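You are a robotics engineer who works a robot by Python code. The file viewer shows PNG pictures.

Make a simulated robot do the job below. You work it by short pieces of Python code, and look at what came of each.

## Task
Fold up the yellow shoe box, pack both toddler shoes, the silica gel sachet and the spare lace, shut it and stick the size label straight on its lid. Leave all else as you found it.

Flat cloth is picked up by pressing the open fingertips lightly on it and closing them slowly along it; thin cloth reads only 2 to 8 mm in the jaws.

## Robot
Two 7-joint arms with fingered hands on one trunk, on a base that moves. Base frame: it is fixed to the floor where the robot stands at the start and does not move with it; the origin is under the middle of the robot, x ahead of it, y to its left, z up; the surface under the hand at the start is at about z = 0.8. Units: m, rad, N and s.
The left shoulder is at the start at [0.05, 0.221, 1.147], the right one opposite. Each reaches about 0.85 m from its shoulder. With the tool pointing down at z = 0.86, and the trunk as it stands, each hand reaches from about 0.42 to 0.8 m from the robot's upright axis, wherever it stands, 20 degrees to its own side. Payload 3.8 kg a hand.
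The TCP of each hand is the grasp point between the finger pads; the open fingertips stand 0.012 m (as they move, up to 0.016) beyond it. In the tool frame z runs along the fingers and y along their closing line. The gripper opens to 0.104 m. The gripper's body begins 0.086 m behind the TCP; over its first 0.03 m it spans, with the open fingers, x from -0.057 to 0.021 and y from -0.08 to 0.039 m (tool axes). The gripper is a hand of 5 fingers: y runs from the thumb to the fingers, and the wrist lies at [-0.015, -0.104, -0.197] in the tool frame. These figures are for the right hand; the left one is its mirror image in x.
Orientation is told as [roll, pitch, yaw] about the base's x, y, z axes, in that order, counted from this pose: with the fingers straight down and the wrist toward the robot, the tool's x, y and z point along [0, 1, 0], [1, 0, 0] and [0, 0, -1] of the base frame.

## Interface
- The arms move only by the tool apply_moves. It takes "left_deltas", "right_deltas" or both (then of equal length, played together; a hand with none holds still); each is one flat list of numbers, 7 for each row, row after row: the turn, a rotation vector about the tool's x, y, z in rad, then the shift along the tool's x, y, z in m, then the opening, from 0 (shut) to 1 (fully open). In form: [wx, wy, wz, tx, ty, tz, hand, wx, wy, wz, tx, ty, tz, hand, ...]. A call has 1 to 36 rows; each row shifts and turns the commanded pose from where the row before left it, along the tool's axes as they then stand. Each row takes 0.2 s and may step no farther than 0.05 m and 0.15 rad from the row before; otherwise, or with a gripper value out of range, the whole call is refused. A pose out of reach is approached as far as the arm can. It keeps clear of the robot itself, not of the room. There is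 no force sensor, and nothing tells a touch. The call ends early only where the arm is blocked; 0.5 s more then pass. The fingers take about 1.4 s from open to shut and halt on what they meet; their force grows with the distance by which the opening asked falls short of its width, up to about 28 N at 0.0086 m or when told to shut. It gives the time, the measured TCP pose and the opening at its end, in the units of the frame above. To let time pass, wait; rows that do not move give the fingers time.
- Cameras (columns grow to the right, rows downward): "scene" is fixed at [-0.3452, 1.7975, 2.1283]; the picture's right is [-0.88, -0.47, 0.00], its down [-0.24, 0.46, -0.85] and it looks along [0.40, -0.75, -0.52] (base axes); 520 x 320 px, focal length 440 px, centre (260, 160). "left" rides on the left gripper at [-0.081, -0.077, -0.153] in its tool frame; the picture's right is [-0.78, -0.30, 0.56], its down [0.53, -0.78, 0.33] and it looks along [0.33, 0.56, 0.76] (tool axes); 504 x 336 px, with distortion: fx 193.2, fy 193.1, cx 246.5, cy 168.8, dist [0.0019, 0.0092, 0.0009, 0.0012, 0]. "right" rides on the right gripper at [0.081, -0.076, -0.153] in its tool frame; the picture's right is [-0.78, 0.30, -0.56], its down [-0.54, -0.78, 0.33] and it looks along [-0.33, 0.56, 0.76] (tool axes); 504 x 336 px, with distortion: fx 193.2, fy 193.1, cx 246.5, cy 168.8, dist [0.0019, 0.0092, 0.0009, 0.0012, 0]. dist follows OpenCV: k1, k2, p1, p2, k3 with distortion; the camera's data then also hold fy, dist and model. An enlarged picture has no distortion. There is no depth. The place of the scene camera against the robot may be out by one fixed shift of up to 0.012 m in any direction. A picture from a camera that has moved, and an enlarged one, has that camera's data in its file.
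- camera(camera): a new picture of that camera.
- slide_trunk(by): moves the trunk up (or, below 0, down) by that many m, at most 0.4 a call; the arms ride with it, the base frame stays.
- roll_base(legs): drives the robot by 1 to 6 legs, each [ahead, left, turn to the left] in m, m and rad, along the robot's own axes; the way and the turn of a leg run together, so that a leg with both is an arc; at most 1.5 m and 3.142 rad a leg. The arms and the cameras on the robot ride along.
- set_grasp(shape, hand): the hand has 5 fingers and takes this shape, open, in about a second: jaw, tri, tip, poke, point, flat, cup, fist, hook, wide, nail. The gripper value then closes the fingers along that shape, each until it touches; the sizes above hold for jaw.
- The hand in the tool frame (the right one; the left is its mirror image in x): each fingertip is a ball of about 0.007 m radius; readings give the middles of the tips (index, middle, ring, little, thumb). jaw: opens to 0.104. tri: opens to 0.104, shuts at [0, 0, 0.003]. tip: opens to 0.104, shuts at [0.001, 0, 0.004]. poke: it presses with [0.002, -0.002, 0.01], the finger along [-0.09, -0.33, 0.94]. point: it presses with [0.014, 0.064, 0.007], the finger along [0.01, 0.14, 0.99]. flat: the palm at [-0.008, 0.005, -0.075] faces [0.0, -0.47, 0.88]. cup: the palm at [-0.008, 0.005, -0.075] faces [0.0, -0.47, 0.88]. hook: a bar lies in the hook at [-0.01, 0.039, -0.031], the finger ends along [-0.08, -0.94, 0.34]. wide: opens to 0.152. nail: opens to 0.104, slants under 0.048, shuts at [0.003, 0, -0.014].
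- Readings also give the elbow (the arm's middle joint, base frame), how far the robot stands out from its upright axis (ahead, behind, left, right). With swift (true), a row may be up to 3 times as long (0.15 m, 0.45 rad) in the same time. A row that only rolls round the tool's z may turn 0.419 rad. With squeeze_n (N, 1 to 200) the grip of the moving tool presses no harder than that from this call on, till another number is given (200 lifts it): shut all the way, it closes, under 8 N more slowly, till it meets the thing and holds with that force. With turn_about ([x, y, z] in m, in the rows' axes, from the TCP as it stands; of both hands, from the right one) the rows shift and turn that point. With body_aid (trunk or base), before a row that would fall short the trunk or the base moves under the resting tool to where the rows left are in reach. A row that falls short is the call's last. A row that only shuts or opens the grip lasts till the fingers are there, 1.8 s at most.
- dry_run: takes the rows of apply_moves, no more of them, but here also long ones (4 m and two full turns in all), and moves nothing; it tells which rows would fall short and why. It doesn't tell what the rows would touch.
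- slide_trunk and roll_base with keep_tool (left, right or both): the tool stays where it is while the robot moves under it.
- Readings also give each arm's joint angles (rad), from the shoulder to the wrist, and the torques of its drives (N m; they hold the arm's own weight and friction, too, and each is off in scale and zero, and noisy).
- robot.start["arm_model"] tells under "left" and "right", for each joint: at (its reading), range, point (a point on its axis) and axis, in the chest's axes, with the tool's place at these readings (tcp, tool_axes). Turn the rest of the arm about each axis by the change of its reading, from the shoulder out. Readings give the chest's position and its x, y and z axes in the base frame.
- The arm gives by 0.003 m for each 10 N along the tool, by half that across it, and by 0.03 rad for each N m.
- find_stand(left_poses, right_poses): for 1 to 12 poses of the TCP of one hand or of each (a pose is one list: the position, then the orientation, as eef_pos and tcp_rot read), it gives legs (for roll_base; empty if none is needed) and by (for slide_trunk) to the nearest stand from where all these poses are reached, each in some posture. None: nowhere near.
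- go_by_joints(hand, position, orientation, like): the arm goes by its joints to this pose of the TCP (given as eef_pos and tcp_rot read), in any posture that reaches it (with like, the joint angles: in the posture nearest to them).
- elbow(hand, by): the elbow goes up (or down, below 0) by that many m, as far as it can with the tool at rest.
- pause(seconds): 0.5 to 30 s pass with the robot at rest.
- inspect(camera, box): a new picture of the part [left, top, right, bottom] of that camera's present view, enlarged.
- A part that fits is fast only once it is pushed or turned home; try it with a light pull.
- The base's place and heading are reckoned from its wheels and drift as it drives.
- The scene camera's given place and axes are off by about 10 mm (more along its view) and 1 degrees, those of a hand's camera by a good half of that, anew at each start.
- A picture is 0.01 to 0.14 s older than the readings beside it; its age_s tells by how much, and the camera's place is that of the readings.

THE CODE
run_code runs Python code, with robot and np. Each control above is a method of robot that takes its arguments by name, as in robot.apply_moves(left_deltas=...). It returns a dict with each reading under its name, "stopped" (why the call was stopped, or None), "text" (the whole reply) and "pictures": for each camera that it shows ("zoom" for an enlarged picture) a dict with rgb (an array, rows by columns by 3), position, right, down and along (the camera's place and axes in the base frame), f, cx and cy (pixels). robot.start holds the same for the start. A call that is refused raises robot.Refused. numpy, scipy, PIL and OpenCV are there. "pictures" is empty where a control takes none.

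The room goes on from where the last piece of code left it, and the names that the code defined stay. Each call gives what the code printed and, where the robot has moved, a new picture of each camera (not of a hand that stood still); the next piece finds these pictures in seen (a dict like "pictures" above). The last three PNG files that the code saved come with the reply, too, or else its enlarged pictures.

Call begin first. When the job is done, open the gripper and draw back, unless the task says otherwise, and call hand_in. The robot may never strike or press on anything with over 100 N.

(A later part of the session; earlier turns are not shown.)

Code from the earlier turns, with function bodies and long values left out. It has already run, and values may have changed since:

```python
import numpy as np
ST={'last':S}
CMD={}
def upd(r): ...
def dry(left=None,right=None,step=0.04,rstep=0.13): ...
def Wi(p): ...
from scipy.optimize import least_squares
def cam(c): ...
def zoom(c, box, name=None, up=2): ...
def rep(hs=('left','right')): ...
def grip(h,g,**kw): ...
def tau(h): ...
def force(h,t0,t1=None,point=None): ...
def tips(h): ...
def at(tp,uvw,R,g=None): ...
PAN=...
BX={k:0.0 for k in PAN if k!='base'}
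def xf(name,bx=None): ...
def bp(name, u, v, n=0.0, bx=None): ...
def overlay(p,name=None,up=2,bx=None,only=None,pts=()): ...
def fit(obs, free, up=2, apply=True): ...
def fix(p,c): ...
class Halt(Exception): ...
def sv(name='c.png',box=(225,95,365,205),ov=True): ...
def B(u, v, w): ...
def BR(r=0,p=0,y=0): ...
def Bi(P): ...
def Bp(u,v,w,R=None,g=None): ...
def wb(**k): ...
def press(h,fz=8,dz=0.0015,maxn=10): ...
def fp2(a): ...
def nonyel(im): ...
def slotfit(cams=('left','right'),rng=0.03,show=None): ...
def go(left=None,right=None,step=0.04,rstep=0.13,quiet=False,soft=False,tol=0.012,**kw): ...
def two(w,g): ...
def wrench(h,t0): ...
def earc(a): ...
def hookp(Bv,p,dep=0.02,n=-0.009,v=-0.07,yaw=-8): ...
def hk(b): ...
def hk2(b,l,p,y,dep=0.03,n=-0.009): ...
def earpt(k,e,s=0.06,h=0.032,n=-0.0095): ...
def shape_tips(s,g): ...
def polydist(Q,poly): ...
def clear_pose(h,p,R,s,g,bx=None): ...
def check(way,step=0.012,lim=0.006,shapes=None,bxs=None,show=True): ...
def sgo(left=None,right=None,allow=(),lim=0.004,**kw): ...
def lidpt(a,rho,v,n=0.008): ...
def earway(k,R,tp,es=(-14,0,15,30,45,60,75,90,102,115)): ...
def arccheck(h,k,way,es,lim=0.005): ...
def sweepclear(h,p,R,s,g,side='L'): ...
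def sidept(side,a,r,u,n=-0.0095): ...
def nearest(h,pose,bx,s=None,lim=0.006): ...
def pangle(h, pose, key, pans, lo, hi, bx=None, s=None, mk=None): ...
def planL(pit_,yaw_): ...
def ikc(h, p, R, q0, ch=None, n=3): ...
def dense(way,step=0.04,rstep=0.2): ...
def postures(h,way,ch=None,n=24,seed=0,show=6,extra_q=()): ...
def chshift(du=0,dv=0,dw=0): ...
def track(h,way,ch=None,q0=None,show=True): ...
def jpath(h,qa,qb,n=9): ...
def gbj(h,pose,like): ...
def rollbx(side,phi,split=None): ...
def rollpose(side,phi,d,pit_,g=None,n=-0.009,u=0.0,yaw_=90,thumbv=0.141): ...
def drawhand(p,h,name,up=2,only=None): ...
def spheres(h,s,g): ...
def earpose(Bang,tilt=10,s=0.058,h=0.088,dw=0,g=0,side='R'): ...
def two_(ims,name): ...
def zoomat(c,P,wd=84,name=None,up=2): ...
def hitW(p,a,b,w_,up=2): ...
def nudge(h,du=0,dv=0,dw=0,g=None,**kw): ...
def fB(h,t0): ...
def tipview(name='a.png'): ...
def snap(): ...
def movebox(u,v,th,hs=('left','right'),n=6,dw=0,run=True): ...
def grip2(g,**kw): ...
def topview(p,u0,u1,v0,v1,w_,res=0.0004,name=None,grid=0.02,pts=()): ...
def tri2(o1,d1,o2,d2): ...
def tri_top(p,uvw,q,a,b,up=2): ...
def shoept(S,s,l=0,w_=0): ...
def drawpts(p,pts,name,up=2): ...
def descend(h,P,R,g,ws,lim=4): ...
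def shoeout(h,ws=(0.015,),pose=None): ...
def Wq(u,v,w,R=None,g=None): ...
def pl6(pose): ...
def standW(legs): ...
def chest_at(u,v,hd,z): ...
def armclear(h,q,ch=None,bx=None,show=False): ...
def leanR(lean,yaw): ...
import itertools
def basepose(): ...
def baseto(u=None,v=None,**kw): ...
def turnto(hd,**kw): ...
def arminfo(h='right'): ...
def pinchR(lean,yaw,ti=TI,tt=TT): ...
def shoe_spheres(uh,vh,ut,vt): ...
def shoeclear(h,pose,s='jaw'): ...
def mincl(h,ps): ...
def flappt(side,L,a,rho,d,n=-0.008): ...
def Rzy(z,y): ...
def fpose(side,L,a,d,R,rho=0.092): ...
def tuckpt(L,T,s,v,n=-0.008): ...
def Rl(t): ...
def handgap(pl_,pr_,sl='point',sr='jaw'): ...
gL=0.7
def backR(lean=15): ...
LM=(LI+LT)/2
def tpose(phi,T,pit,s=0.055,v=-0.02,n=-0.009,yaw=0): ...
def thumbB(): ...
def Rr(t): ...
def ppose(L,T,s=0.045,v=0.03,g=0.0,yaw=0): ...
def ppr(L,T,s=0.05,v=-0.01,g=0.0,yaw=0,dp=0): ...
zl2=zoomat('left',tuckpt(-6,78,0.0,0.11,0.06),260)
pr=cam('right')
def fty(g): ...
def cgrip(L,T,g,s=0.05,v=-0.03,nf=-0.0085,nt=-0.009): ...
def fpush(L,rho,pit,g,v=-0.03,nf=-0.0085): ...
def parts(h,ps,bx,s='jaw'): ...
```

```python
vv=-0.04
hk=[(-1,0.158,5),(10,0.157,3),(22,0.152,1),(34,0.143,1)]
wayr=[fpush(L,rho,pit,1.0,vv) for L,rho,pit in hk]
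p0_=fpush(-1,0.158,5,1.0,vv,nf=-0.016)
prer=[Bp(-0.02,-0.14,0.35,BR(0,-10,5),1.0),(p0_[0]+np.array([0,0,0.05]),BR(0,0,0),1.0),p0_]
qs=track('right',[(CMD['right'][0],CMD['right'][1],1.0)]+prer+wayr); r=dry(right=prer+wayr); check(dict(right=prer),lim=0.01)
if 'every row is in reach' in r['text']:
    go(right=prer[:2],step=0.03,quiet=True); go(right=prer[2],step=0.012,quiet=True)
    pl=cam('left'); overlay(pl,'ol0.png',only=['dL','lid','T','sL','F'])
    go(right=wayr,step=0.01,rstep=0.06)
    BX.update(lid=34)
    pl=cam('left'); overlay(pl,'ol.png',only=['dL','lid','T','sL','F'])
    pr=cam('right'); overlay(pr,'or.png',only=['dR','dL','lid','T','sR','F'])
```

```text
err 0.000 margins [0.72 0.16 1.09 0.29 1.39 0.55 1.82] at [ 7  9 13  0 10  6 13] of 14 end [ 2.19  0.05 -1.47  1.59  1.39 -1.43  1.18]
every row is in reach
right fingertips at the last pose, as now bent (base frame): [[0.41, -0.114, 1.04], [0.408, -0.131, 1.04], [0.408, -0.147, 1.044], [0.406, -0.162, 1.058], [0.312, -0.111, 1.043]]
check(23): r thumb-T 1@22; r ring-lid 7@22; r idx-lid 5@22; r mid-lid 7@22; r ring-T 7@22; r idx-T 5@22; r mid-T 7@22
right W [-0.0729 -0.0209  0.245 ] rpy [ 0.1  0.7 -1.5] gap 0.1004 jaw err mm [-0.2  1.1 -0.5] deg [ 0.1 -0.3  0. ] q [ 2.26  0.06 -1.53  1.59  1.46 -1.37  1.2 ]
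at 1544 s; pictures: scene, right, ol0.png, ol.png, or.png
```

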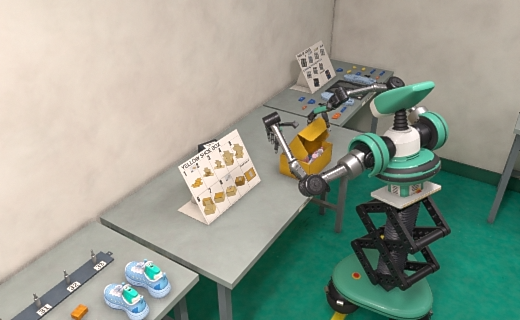

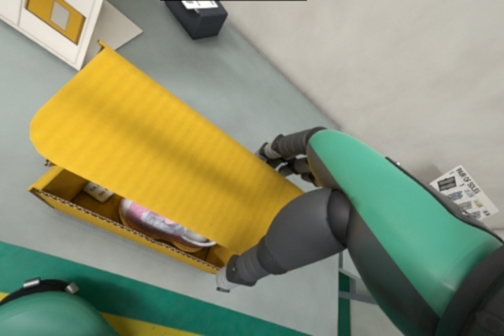

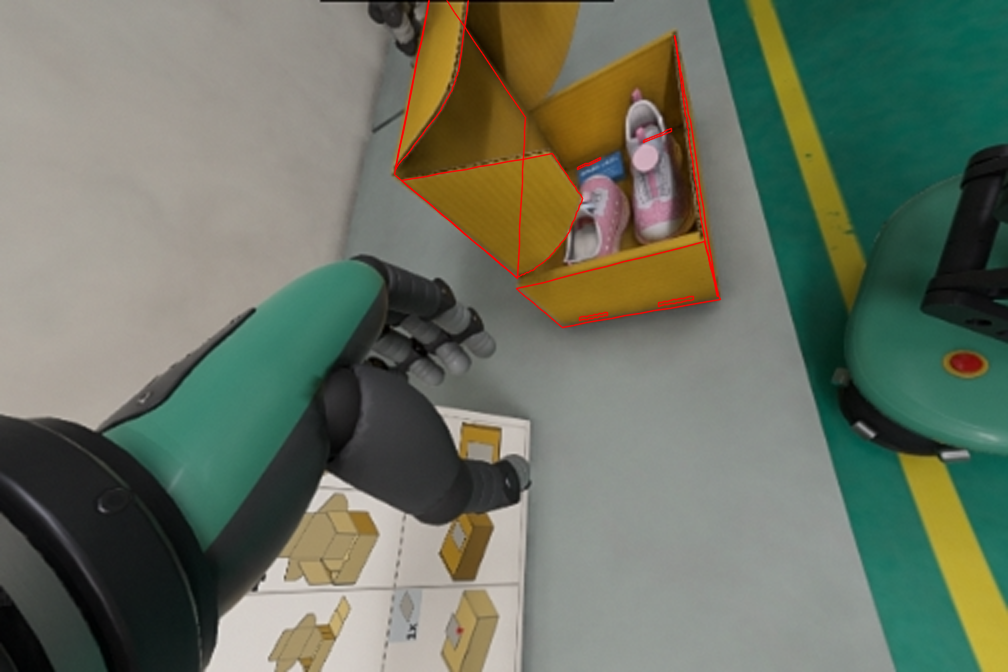

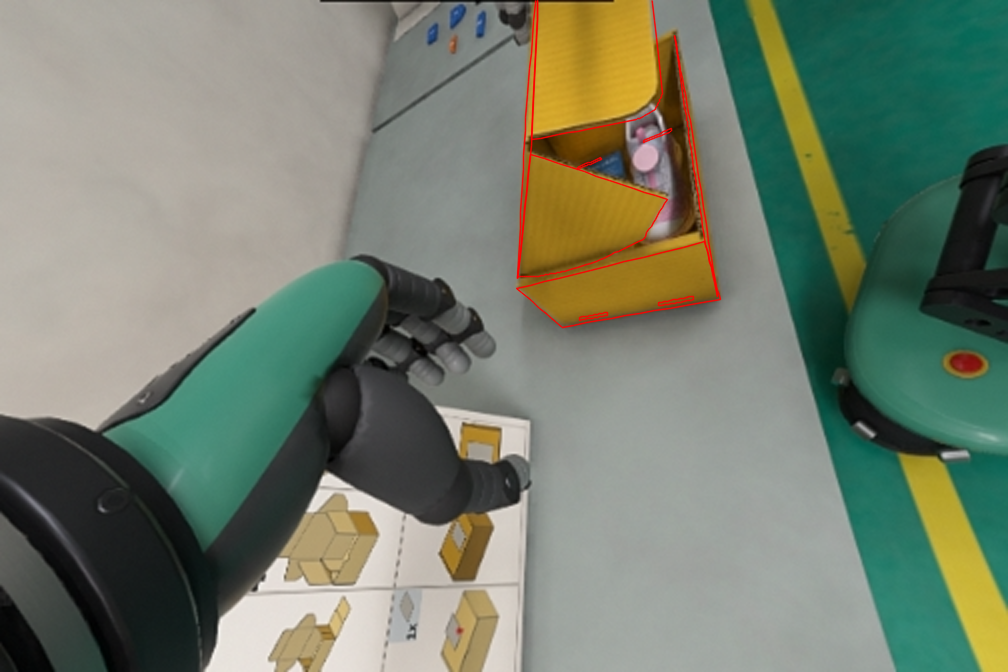

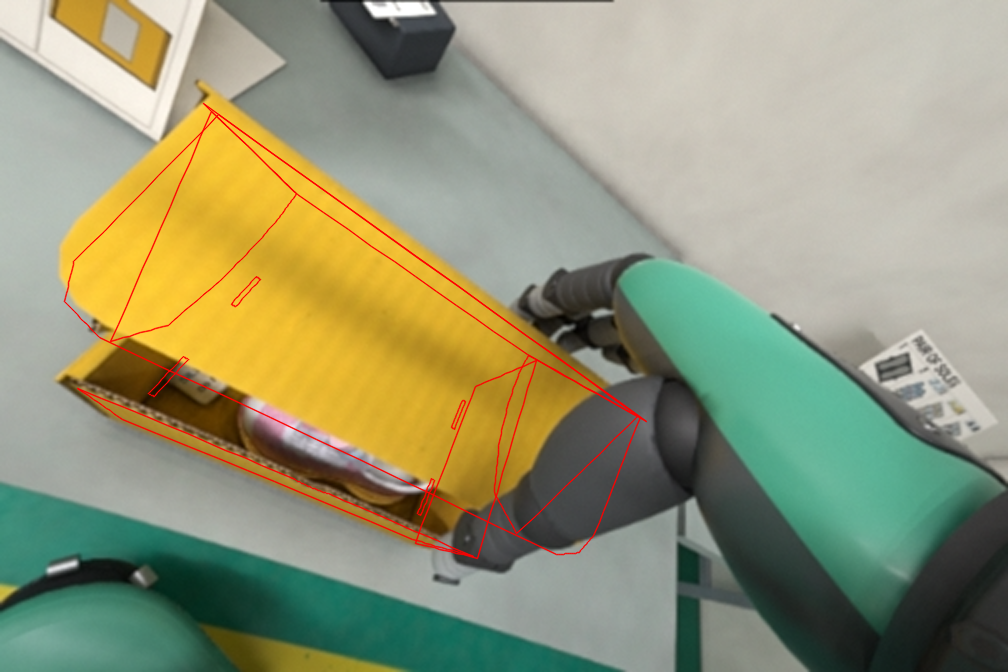

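```python
BX.update(w=0.003,lid=33)
RB=backR(18)
ub=Bi(bp('B',0.2015-0.022,0,-0.008))[0]
prel=[Bp(0.09,0.23,0.19,BR(-10,0,-85),gL),at(LM,B(ub+0.03,0.12,0.13),RB,gL),at(LM,B(ub+0.025,-0.015,0.11),RB,gL),at(LM,B(ub+0.008,-0.015,0.094),RB,gL)]
qs=track('left',[(CMD['left'][0],CMD['left'][1],1.0)]+prel); print(min(armclear('left',q)[:2] for q in qs)); r=dry(left=prel)
check(dict(left=prel),lim=0.012)
if 'every row is in reach' in r['text']:
    sgo(left=prel,step=0.03); arminfo('left')
    go(left=at(LM,B(ub-0.001,-0.015,0.094),RB,gL),quiet=True); print([Bi(x).round(4) for x in tips('left')[[0,4]]],ub)
    pl=cam('left'); overlay(pl,'ol.png',only=['B','lid','dL','T','sL'])
    pr=cam('right'); overlay(pr,'or.png',only=['dL','lid','T','sL','F'])
```

```text
err 0.000 margins [0.13 0.21 1.45 0.83 0.23 0.12 1.84] at [12 12  0  0 12  0  5] of 14 end [-1.    2.3   0.97  1.17  2.62 -1.22 -0.96]
(0.04364726467347132, 'lid')
every row is in reach
left fingertips at the last pose, as now bent (base frame): [[0.507, -0.139, 0.894], [0.523, -0.14, 0.889], [0.541, -0.14, 0.888], [0.558, -0.144, 0.895], [0.515, -0.073, 0.895]]
check(36): l idx-B 7@35; l thumb-B 6@35; l thumb-lid 11@35
check(36): clear
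left W [ 0.0791 -0.0008  0.0972] rpy [-18.    1.1 -87.3] gap 0.0709 jaw err mm [0.6 0.5 0.8] deg [-0.2  0.   0.2] q [-1.01  2.32  0.96  1.14  2.64 -1.22 -0.98]
left arm clear 0.043 to lid; elbow [-0.124  0.273  0.341] [-0.125  0.276  0.342] q [-1.01  2.32  0.96  1.14  2.64 -1.22 -0.98]
[array([ 0.0938, -0.059 ,  0.0944]), array([0.0943, 0.0279, 0.0948])] 0.09481562645361133
at 1548 s; pictures: scene, left, ol.png, or.png
```

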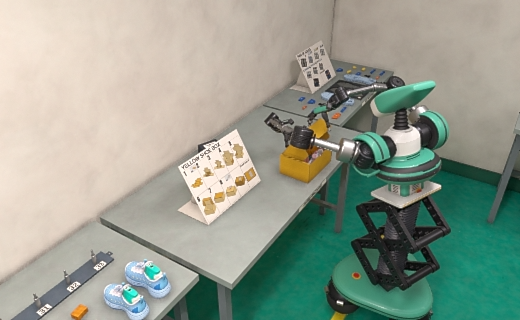

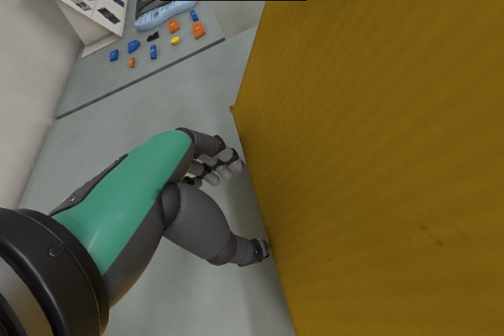

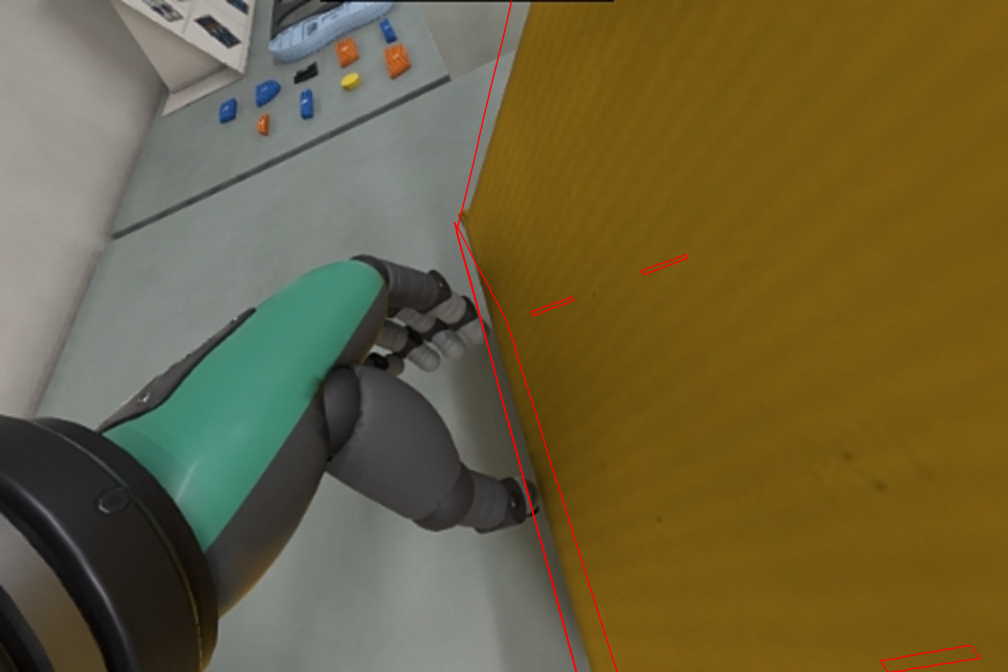

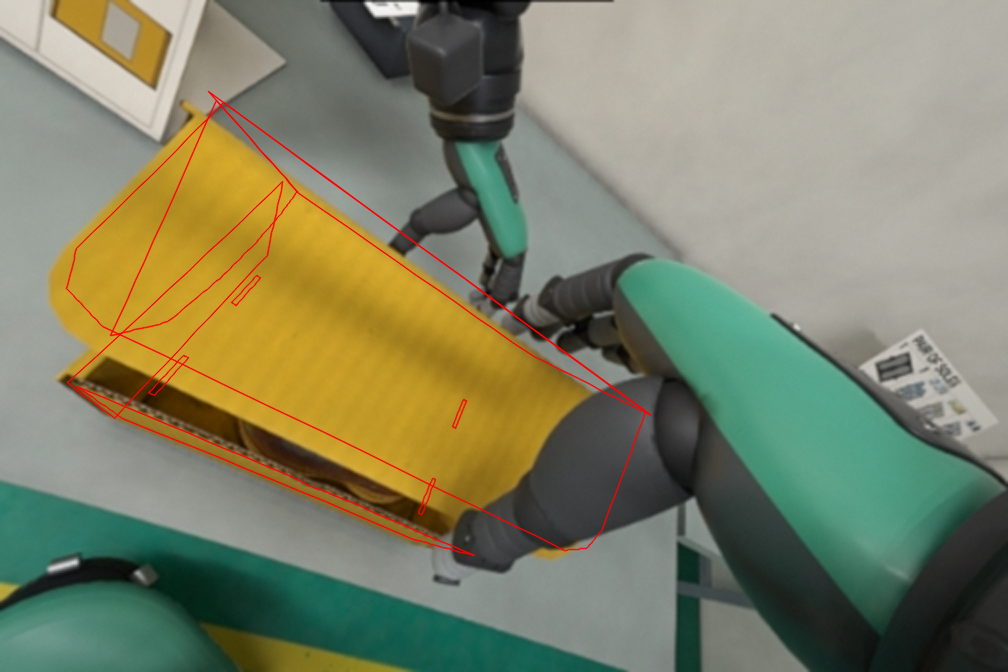

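```python
a=cam('right')['rgb']
upd(robot.pause(seconds=3))
pr=cam('right'); print(np.abs(a.astype(int)-pr['rgb']).mean())
overlay(pr,'or.png',bx=wb(lid=37,u=BX['u']-0.003),only=['dL','lid','T','sL','F'])
zoom('left',(200,90,320,290),'zl.png')
zs=zoom('scene',(270,105,350,185),'zs.png'); overlay(zs,'os.png',bx=wb(lid=37,u=BX['u']-0.003),only=['dL','lid','T','sL','F'])
```

```text
4.727586057571177
at 1551 s; pictures: scene, zl.png, zs.png, os.png
```

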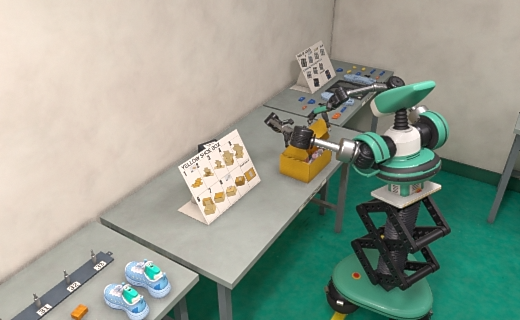

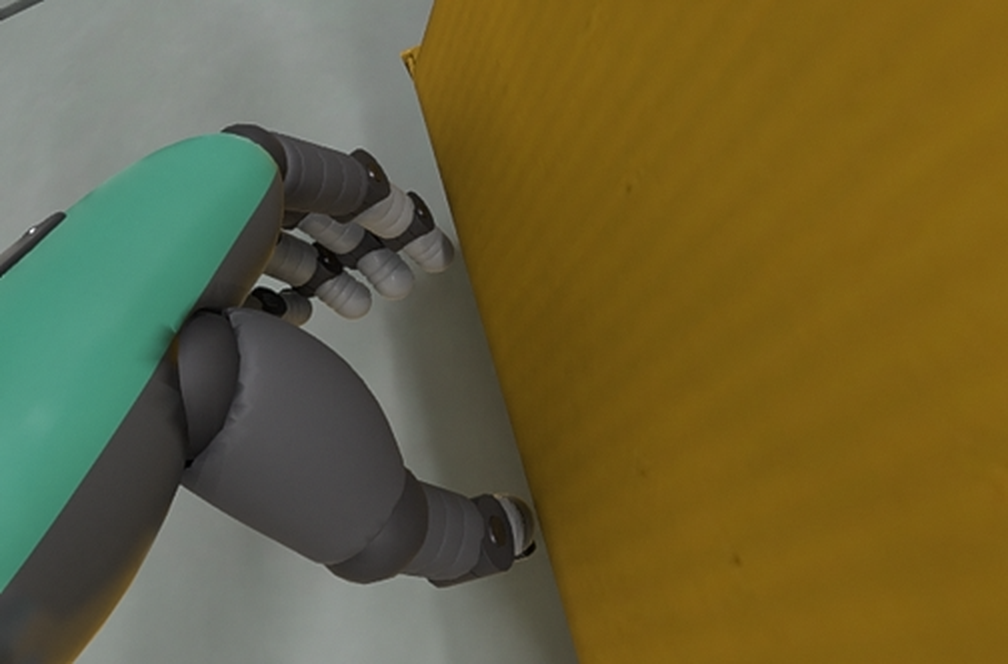

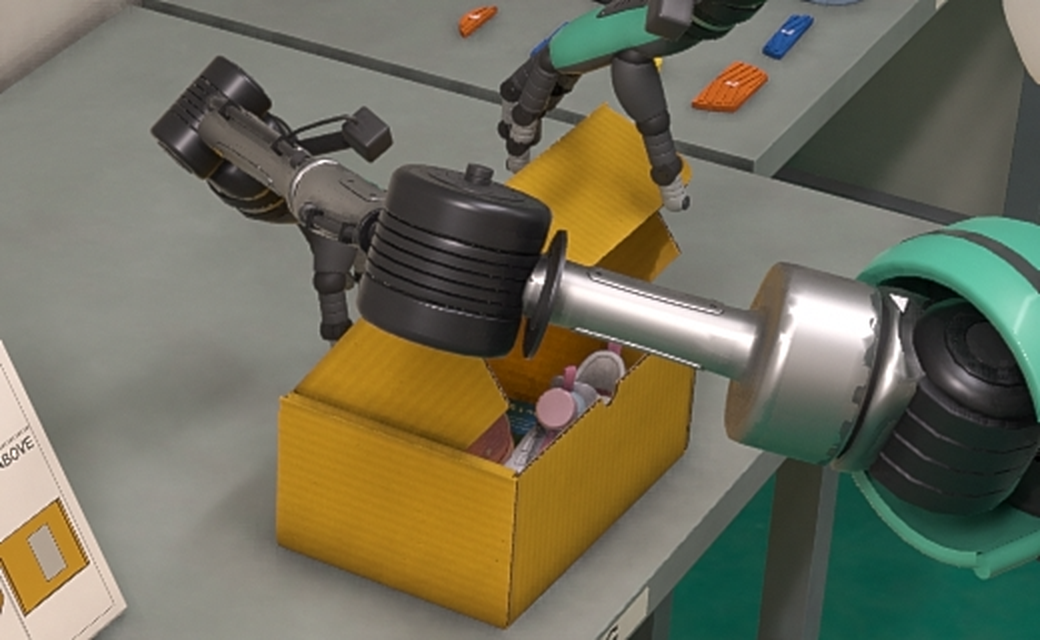

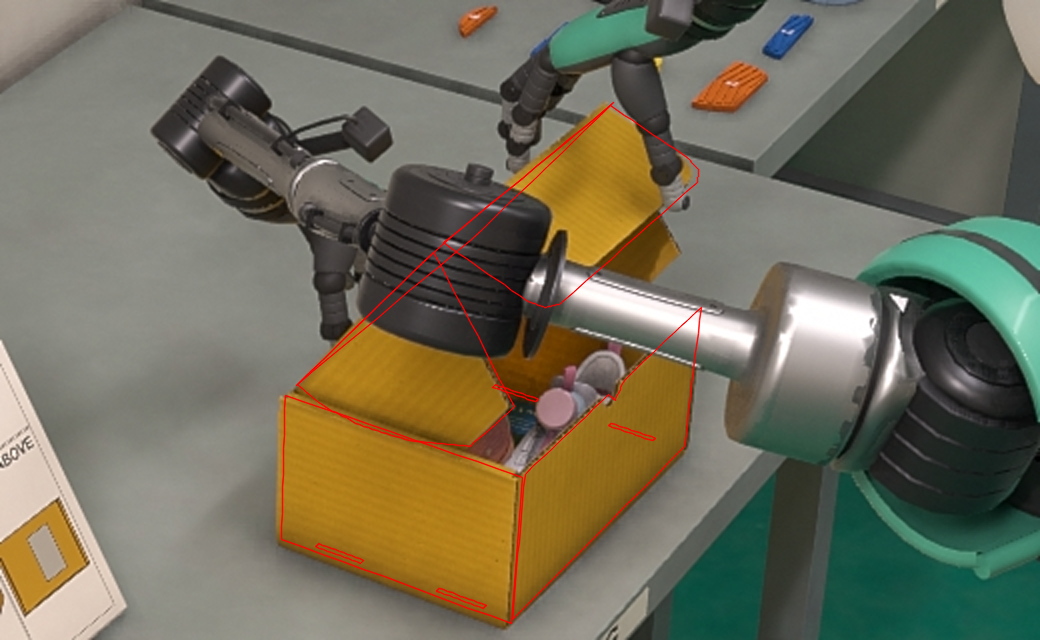

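```python
za=zoom('right',(10,20,190,220))
upd(robot.pause(seconds=4))
zb=zoom('right',(10,20,190,220))
two_([za['rgb'],zb['rgb']],'cmp.png')
overlay(zb,'or.png',bx=wb(lid=37.5,u=BX['u']-0.001),only=['dL','lid','T','sL','F'])
```

```text
at 1555 s; pictures: scene, right, cmp.png, or.png
```

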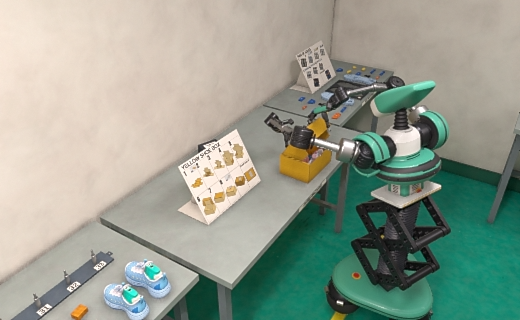

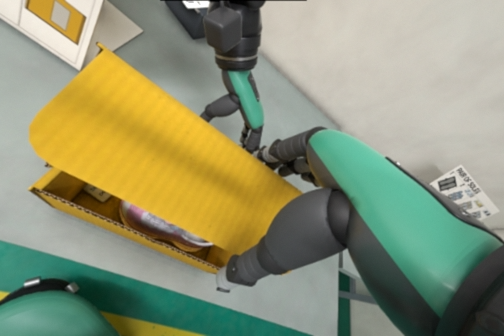

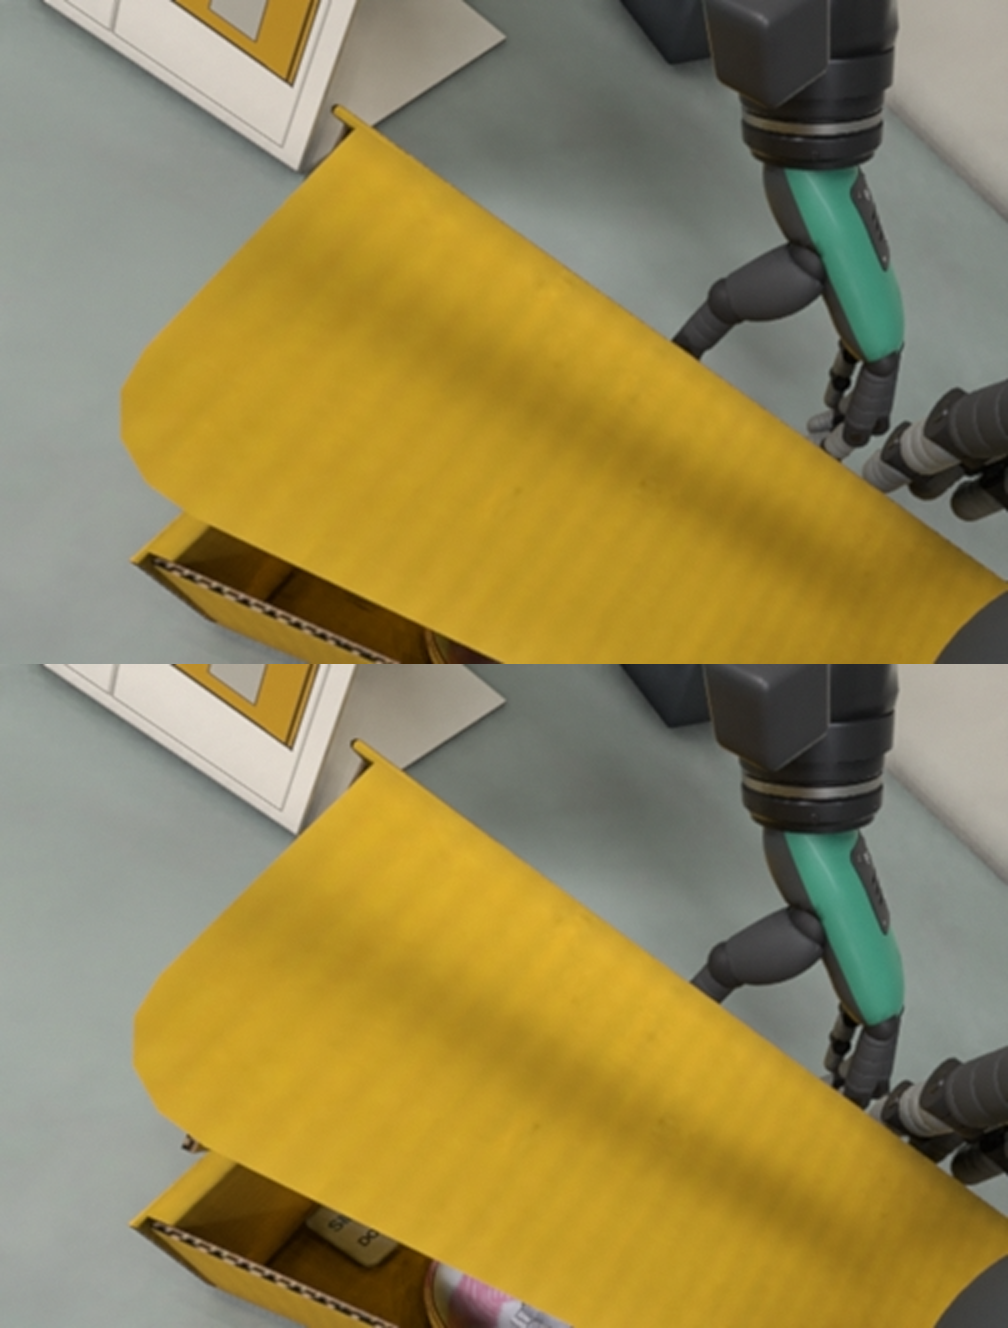

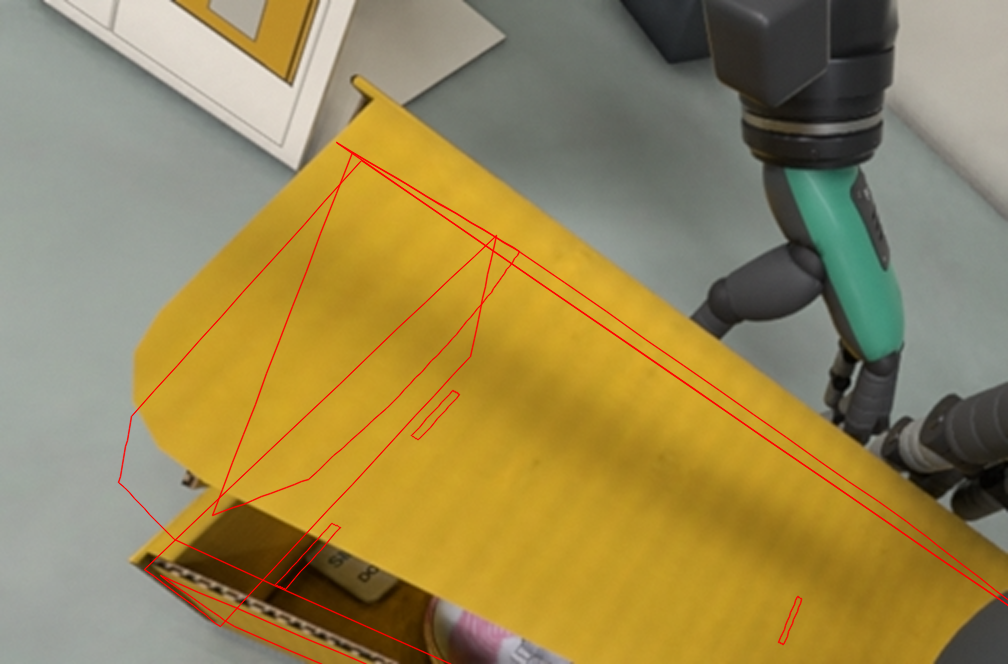

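```python
p=sv('s.png',(255,85,385,205),ov=False)
pr=cam('right'); overlay(pr,'r.png',only=['lid','T','F','dL','dR'])
pl=cam('left'); overlay(pl,'l.png',only=['lid','B','base'])
rep(['left','right'])
print(Bi(tips('left')) if False else [np.round(Bi(t),4) for t in tips('left')])
print([np.round(Bi(t),4) for t in tips('right')])
```

```text
left W [ 0.0707 -0.0017  0.0966] rpy [-18.    1.1 -87.3] gap 0.0709 jaw err mm [ 1.2 -0.7  0.2] deg [-0.2  0.   0.2] q [-0.99  2.29  0.95  1.21  2.63 -1.2  -0.96]
right W [-0.0729 -0.0208  0.245 ] rpy [ 0.1  0.8 -1.5] gap 0.103 jaw err mm [-0.2  1.2 -0.5] deg [ 0.1 -0.2  0. ] q [ 2.25  0.06 -1.54  1.59  1.45 -1.37  1.2 ]
[array([ 0.0941, -0.0589,  0.0942]), array([ 0.112 , -0.0572,  0.0883]), array([ 0.1286, -0.0574,  0.0865]), array([ 0.1459, -0.0567,  0.0966]), array([0.0946, 0.0279, 0.0946])]
[array([ 0.0133, -0.0323,  0.2414]), array([ 0.015 , -0.0492,  0.2409]), array([ 0.0162, -0.0665,  0.2434]), array([ 0.0135, -0.0818,  0.2636]), array([-0.1034, -0.039 ,  0.2436])]
at 1555 s; pictures: s.png, r.png, l.png
```

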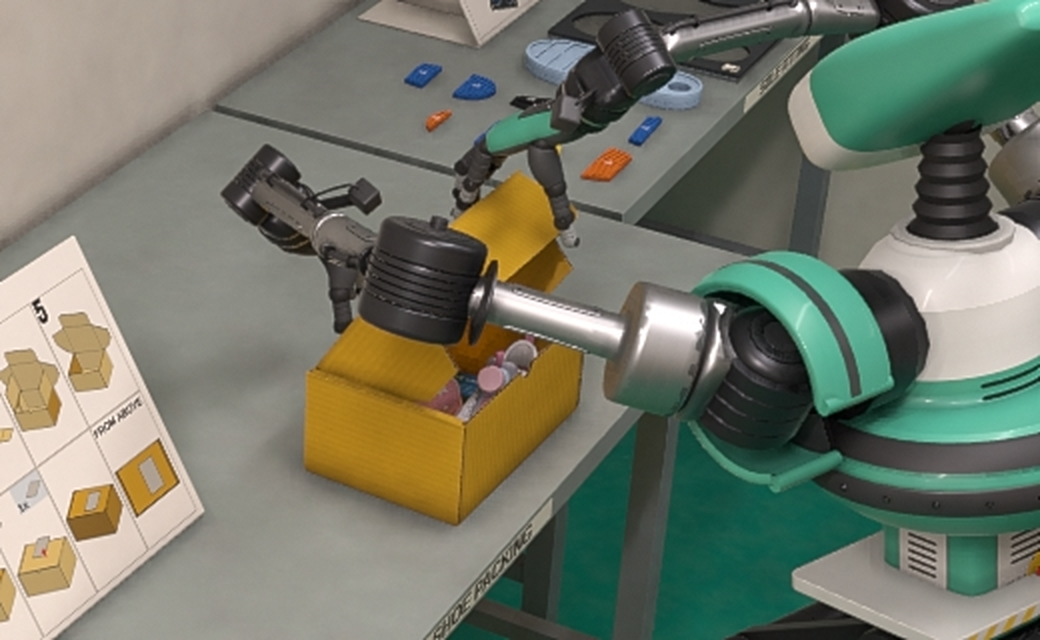

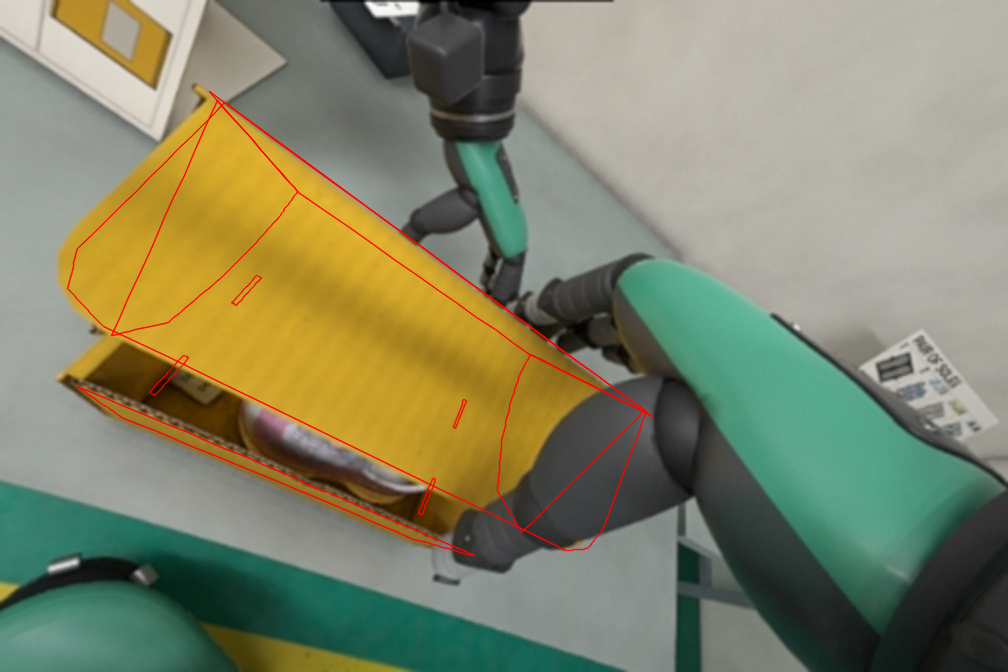

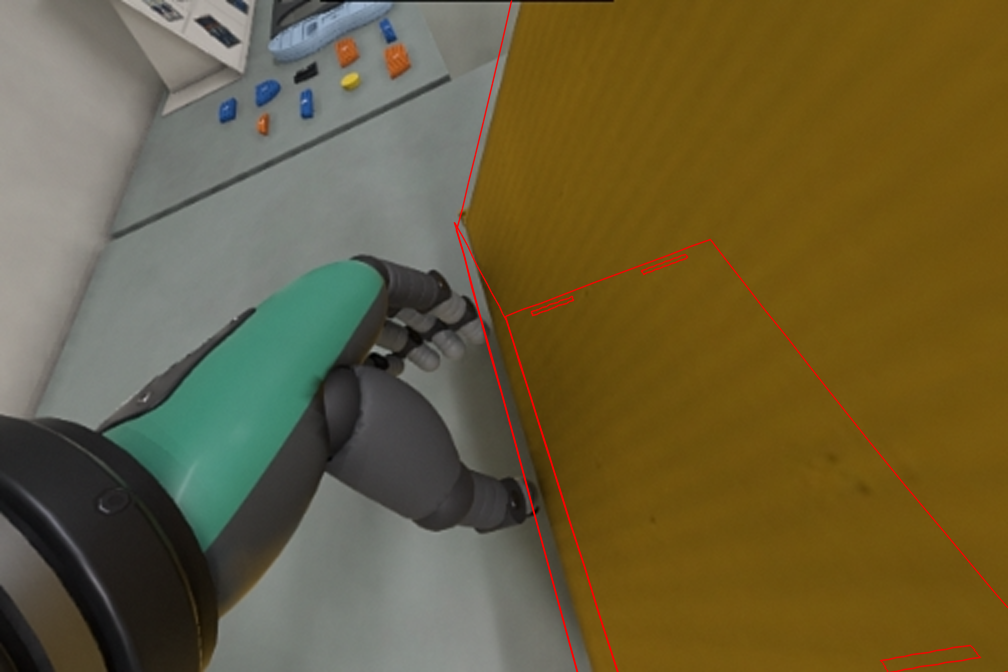

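```python
nudge('left',du=-0.002)
rep(['left'])
v0=-0.035
seq=[fpush(40,0.135,3,1.0,v=v0)]
for L,T,g in [(45,92,0.7),(52,107,0.58),(59,107,0.58),(65,107,0.58),(70,107,0.58)]:
    P,rho,pit=cgrip(L,T,g,v=v0); seq.append(P); print(L,T,g,'rho %.3f pit %.1f'%(rho,pit), np.round(Bi(Wi(P[0])),4), 'tip',np.round(Bi(tuckpt(L,T,0.08,0,0)),4),'thumb',np.round(Bi(tuckpt(L,T,0.05,0,-0.009)),4))
print(dry(right=seq))
```

```text
left W [ 0.0679 -0.      0.0966] rpy [-18.    1.1 -87.3] gap 0.0709 jaw err mm [0.5 1.  0.2] deg [-0.2  0.   0.2] q [-0.98  2.28  0.95  1.22  2.62 -1.19 -0.95]
45 92 0.7 rho 0.113 pit 2.8 [-0.0289 -0.035   0.2108] tip [-0.0876 -0.      0.1821] thumb [-0.0734  0.      0.21  ]
52 107 0.58 rho 0.118 pit -13.8 [-0.0368 -0.035   0.1934] tip [-0.0757  0.      0.1502] thumb [-0.0731  0.      0.1814]
59 107 0.58 rho 0.118 pit -20.8 [-0.045  -0.035   0.1778] tip [-0.0784 -0.      0.1301] thumb [-0.0796 -0.      0.1614]
65 107 0.58 rho 0.118 pit -26.8 [-0.0505 -0.035   0.1636] tip [-0.0787 -0.      0.1128] thumb [-0.0832 -0.      0.1438]
70 107 0.58 rho 0.118 pit -31.8 [-0.0539 -0.035   0.1515] tip [-0.0776 -0.      0.0984] thumb [-0.0847 -0.      0.1288]
every row is in reach
right fingertips at the last pose, as now bent (base frame): [[0.404, -0.108, 0.979], [0.403, -0.125, 0.978], [0.401, -0.142, 0.981], [0.387, -0.156, 0.997], [0.303, -0.105, 0.918]]
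{'stopped': None, 'text': 'every row is in reach\nright fingertips at the last pose, as now bent (base frame): [[0.404, -0.108, 0.979], [0.403, -0.125, 0.978], [0.401, -0.142, 0.981], [0.387, -0.156, 0.997], [0.303, -0.105, 0.918]]', 'every row is in reach': '', 'right fingertips at the last pose, as now bent (base frame)': [[0.404, -0.108, 0.979], [0.403, -0.125, 0.978], [0.401, -0.142, 0.981], [0.387, -0.156, 0.997], [0.303, -0.105, 0.918]], 'pictures': {}}
at 1556 s; pictures: scene
```

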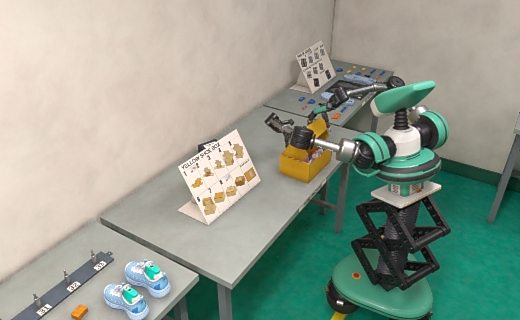

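```python
r=go(right=seq[:3],step=0.02,rstep=0.08,soft=True,squeeze_n=10)
BX['lid']=52;BX['T']=107
pr=cam('right'); overlay(pr,'r.png',only=['lid','T','F'])
p=sv('s.png',(265,100,355,190),ov=False)
print([np.round(Bi(t),4) for t in tips('right')])
```

```text
right W [-0.0673 -0.0173  0.1932] rpy [  0.2 -13.5  -1.5] gap 0.0918 jaw err mm [-1.8 -0.2 -0.2] deg [0.2 0.2 0.1] q [ 2.24  0.09 -1.68  1.84  1.09 -1.24  1.52]
[array([ 0.0076, -0.0292,  0.1997]), array([ 0.0153, -0.0462,  0.2019]), array([ 0.0076, -0.0622,  0.2047]), array([ 0.0062, -0.0781,  0.2184]), array([-0.0844, -0.0363,  0.1777])]
at 1558 s; pictures: scene, right, r.png, s.png
```

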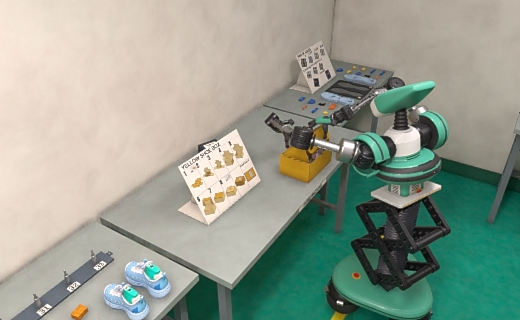

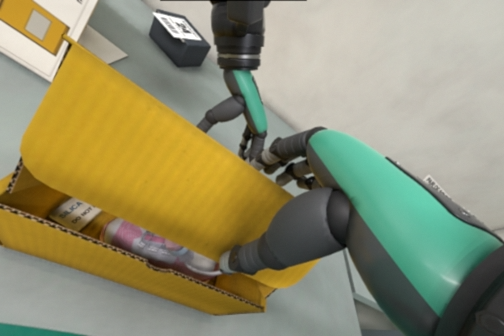

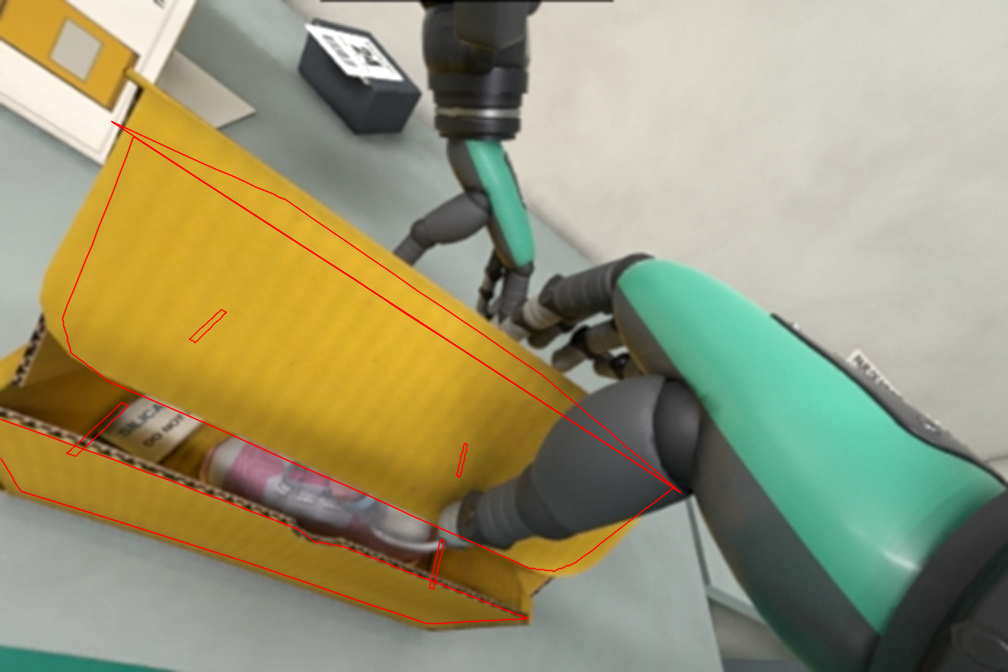

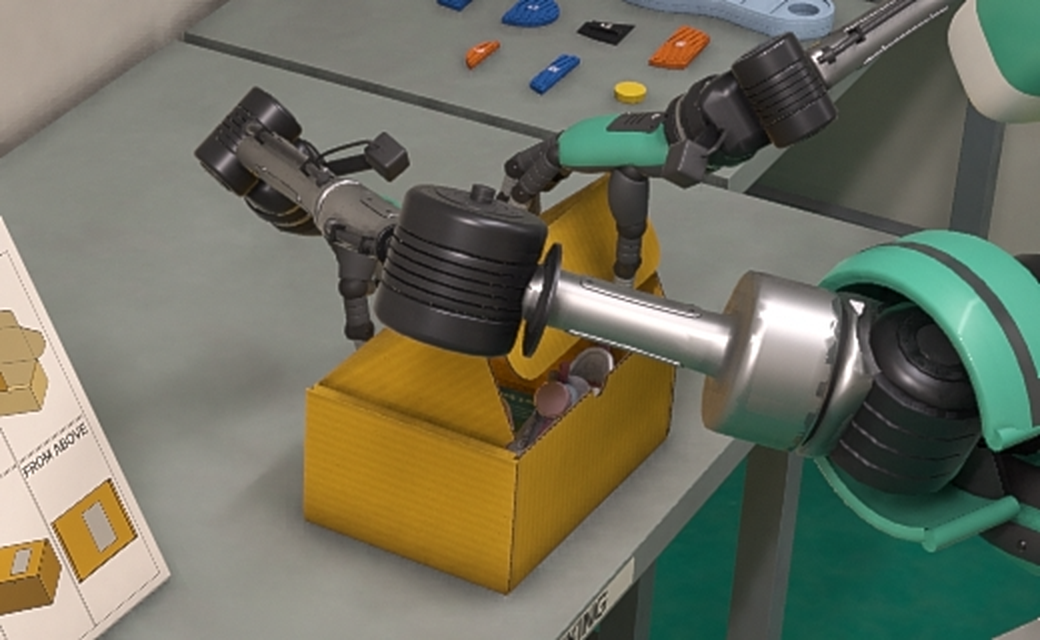

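```python
r=upd(robot.pause(seconds=0.6)); rep(['right'])
print([np.round(Bi(t),4) for t in tips('right')])
print(np.round(ST['last']['right_fingertips'],4))
pr=cam('right'); overlay(pr,'r.png',only=['lid','T','F'])
```

```text
right W [-0.0671 -0.0175  0.193 ] rpy [  0.1 -13.4  -1.6] gap 0.0876 jaw err mm [-1.5 -0.3 -0.4] deg [ 0.1  0.3 -0. ] q [ 2.23  0.09 -1.68  1.84  1.09 -1.24  1.52]
[array([ 0.0079, -0.0294,  0.1994]), array([ 0.0134, -0.0465,  0.2015]), array([ 0.0078, -0.0624,  0.2045]), array([ 0.0042, -0.0785,  0.2183]), array([-0.0844, -0.0359,  0.1782])]
[[ 0.006   0.0464  0.0045]
 [-0.0111  0.0523  0.0037]
 [-0.027   0.0475 -0.0005]
 [-0.0431  0.0472 -0.0148]
 [-0.0005 -0.0483  0.0037]]
at 1558 s; pictures: scene, right, r.png
```

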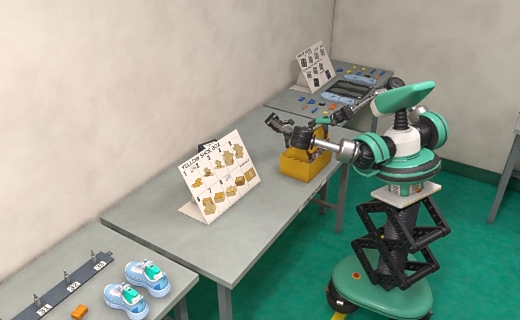

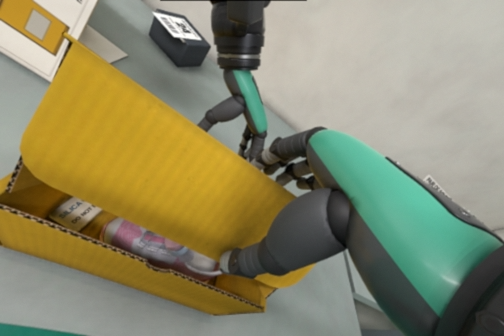

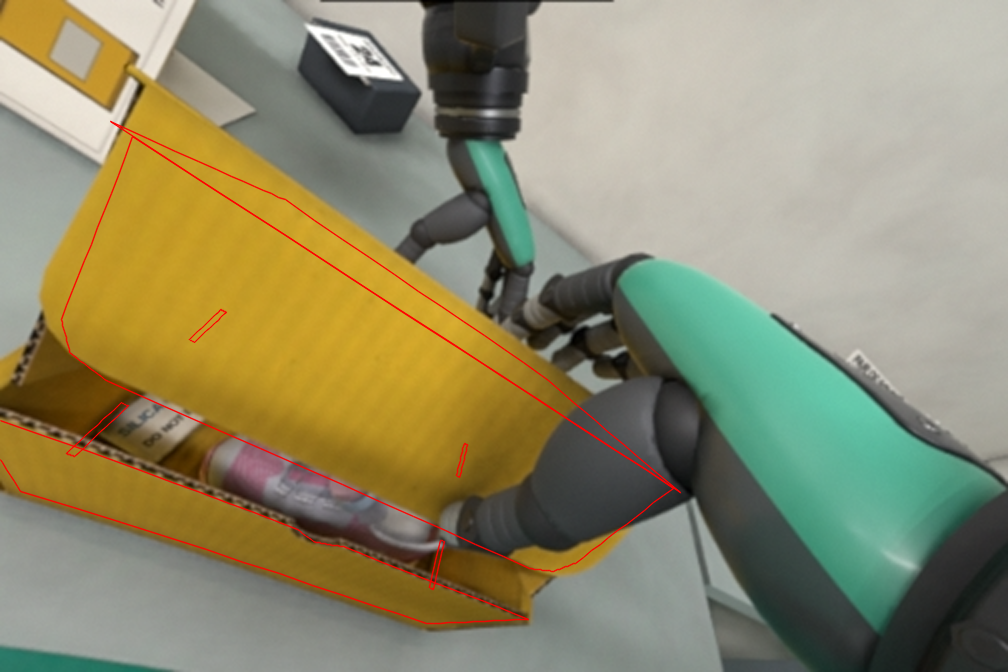

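```python
print(PAN['T'][3], PAN['lid'][3])
for L,T in [(46,103),(46,108),(48,105)]:
    overlay(pr,'r%d_%d.png'%(L,T),bx=wb(lid=L,T=T),only=['lid','T','F'])
print(tau('right') if callable(tau) else '', force('right') if False else '')
```

```text
[(0.372, 0.112), (0.436, 0.112), (0.447, 0.107), (0.452, 0.095), (0.452, -0.095), (0.447, -0.107), (0.436, -0.112), (0.372, -0.112)] [(0.2015, 0.117), (0.372, 0.117), (0.372, -0.117), (0.2015, -0.117)]
[19.03  2.63  7.96 -4.62 -0.97 -0.14 -0.07]
at 1558 s; pictures: r46_103.png, r46_108.png, r48_105.png
```

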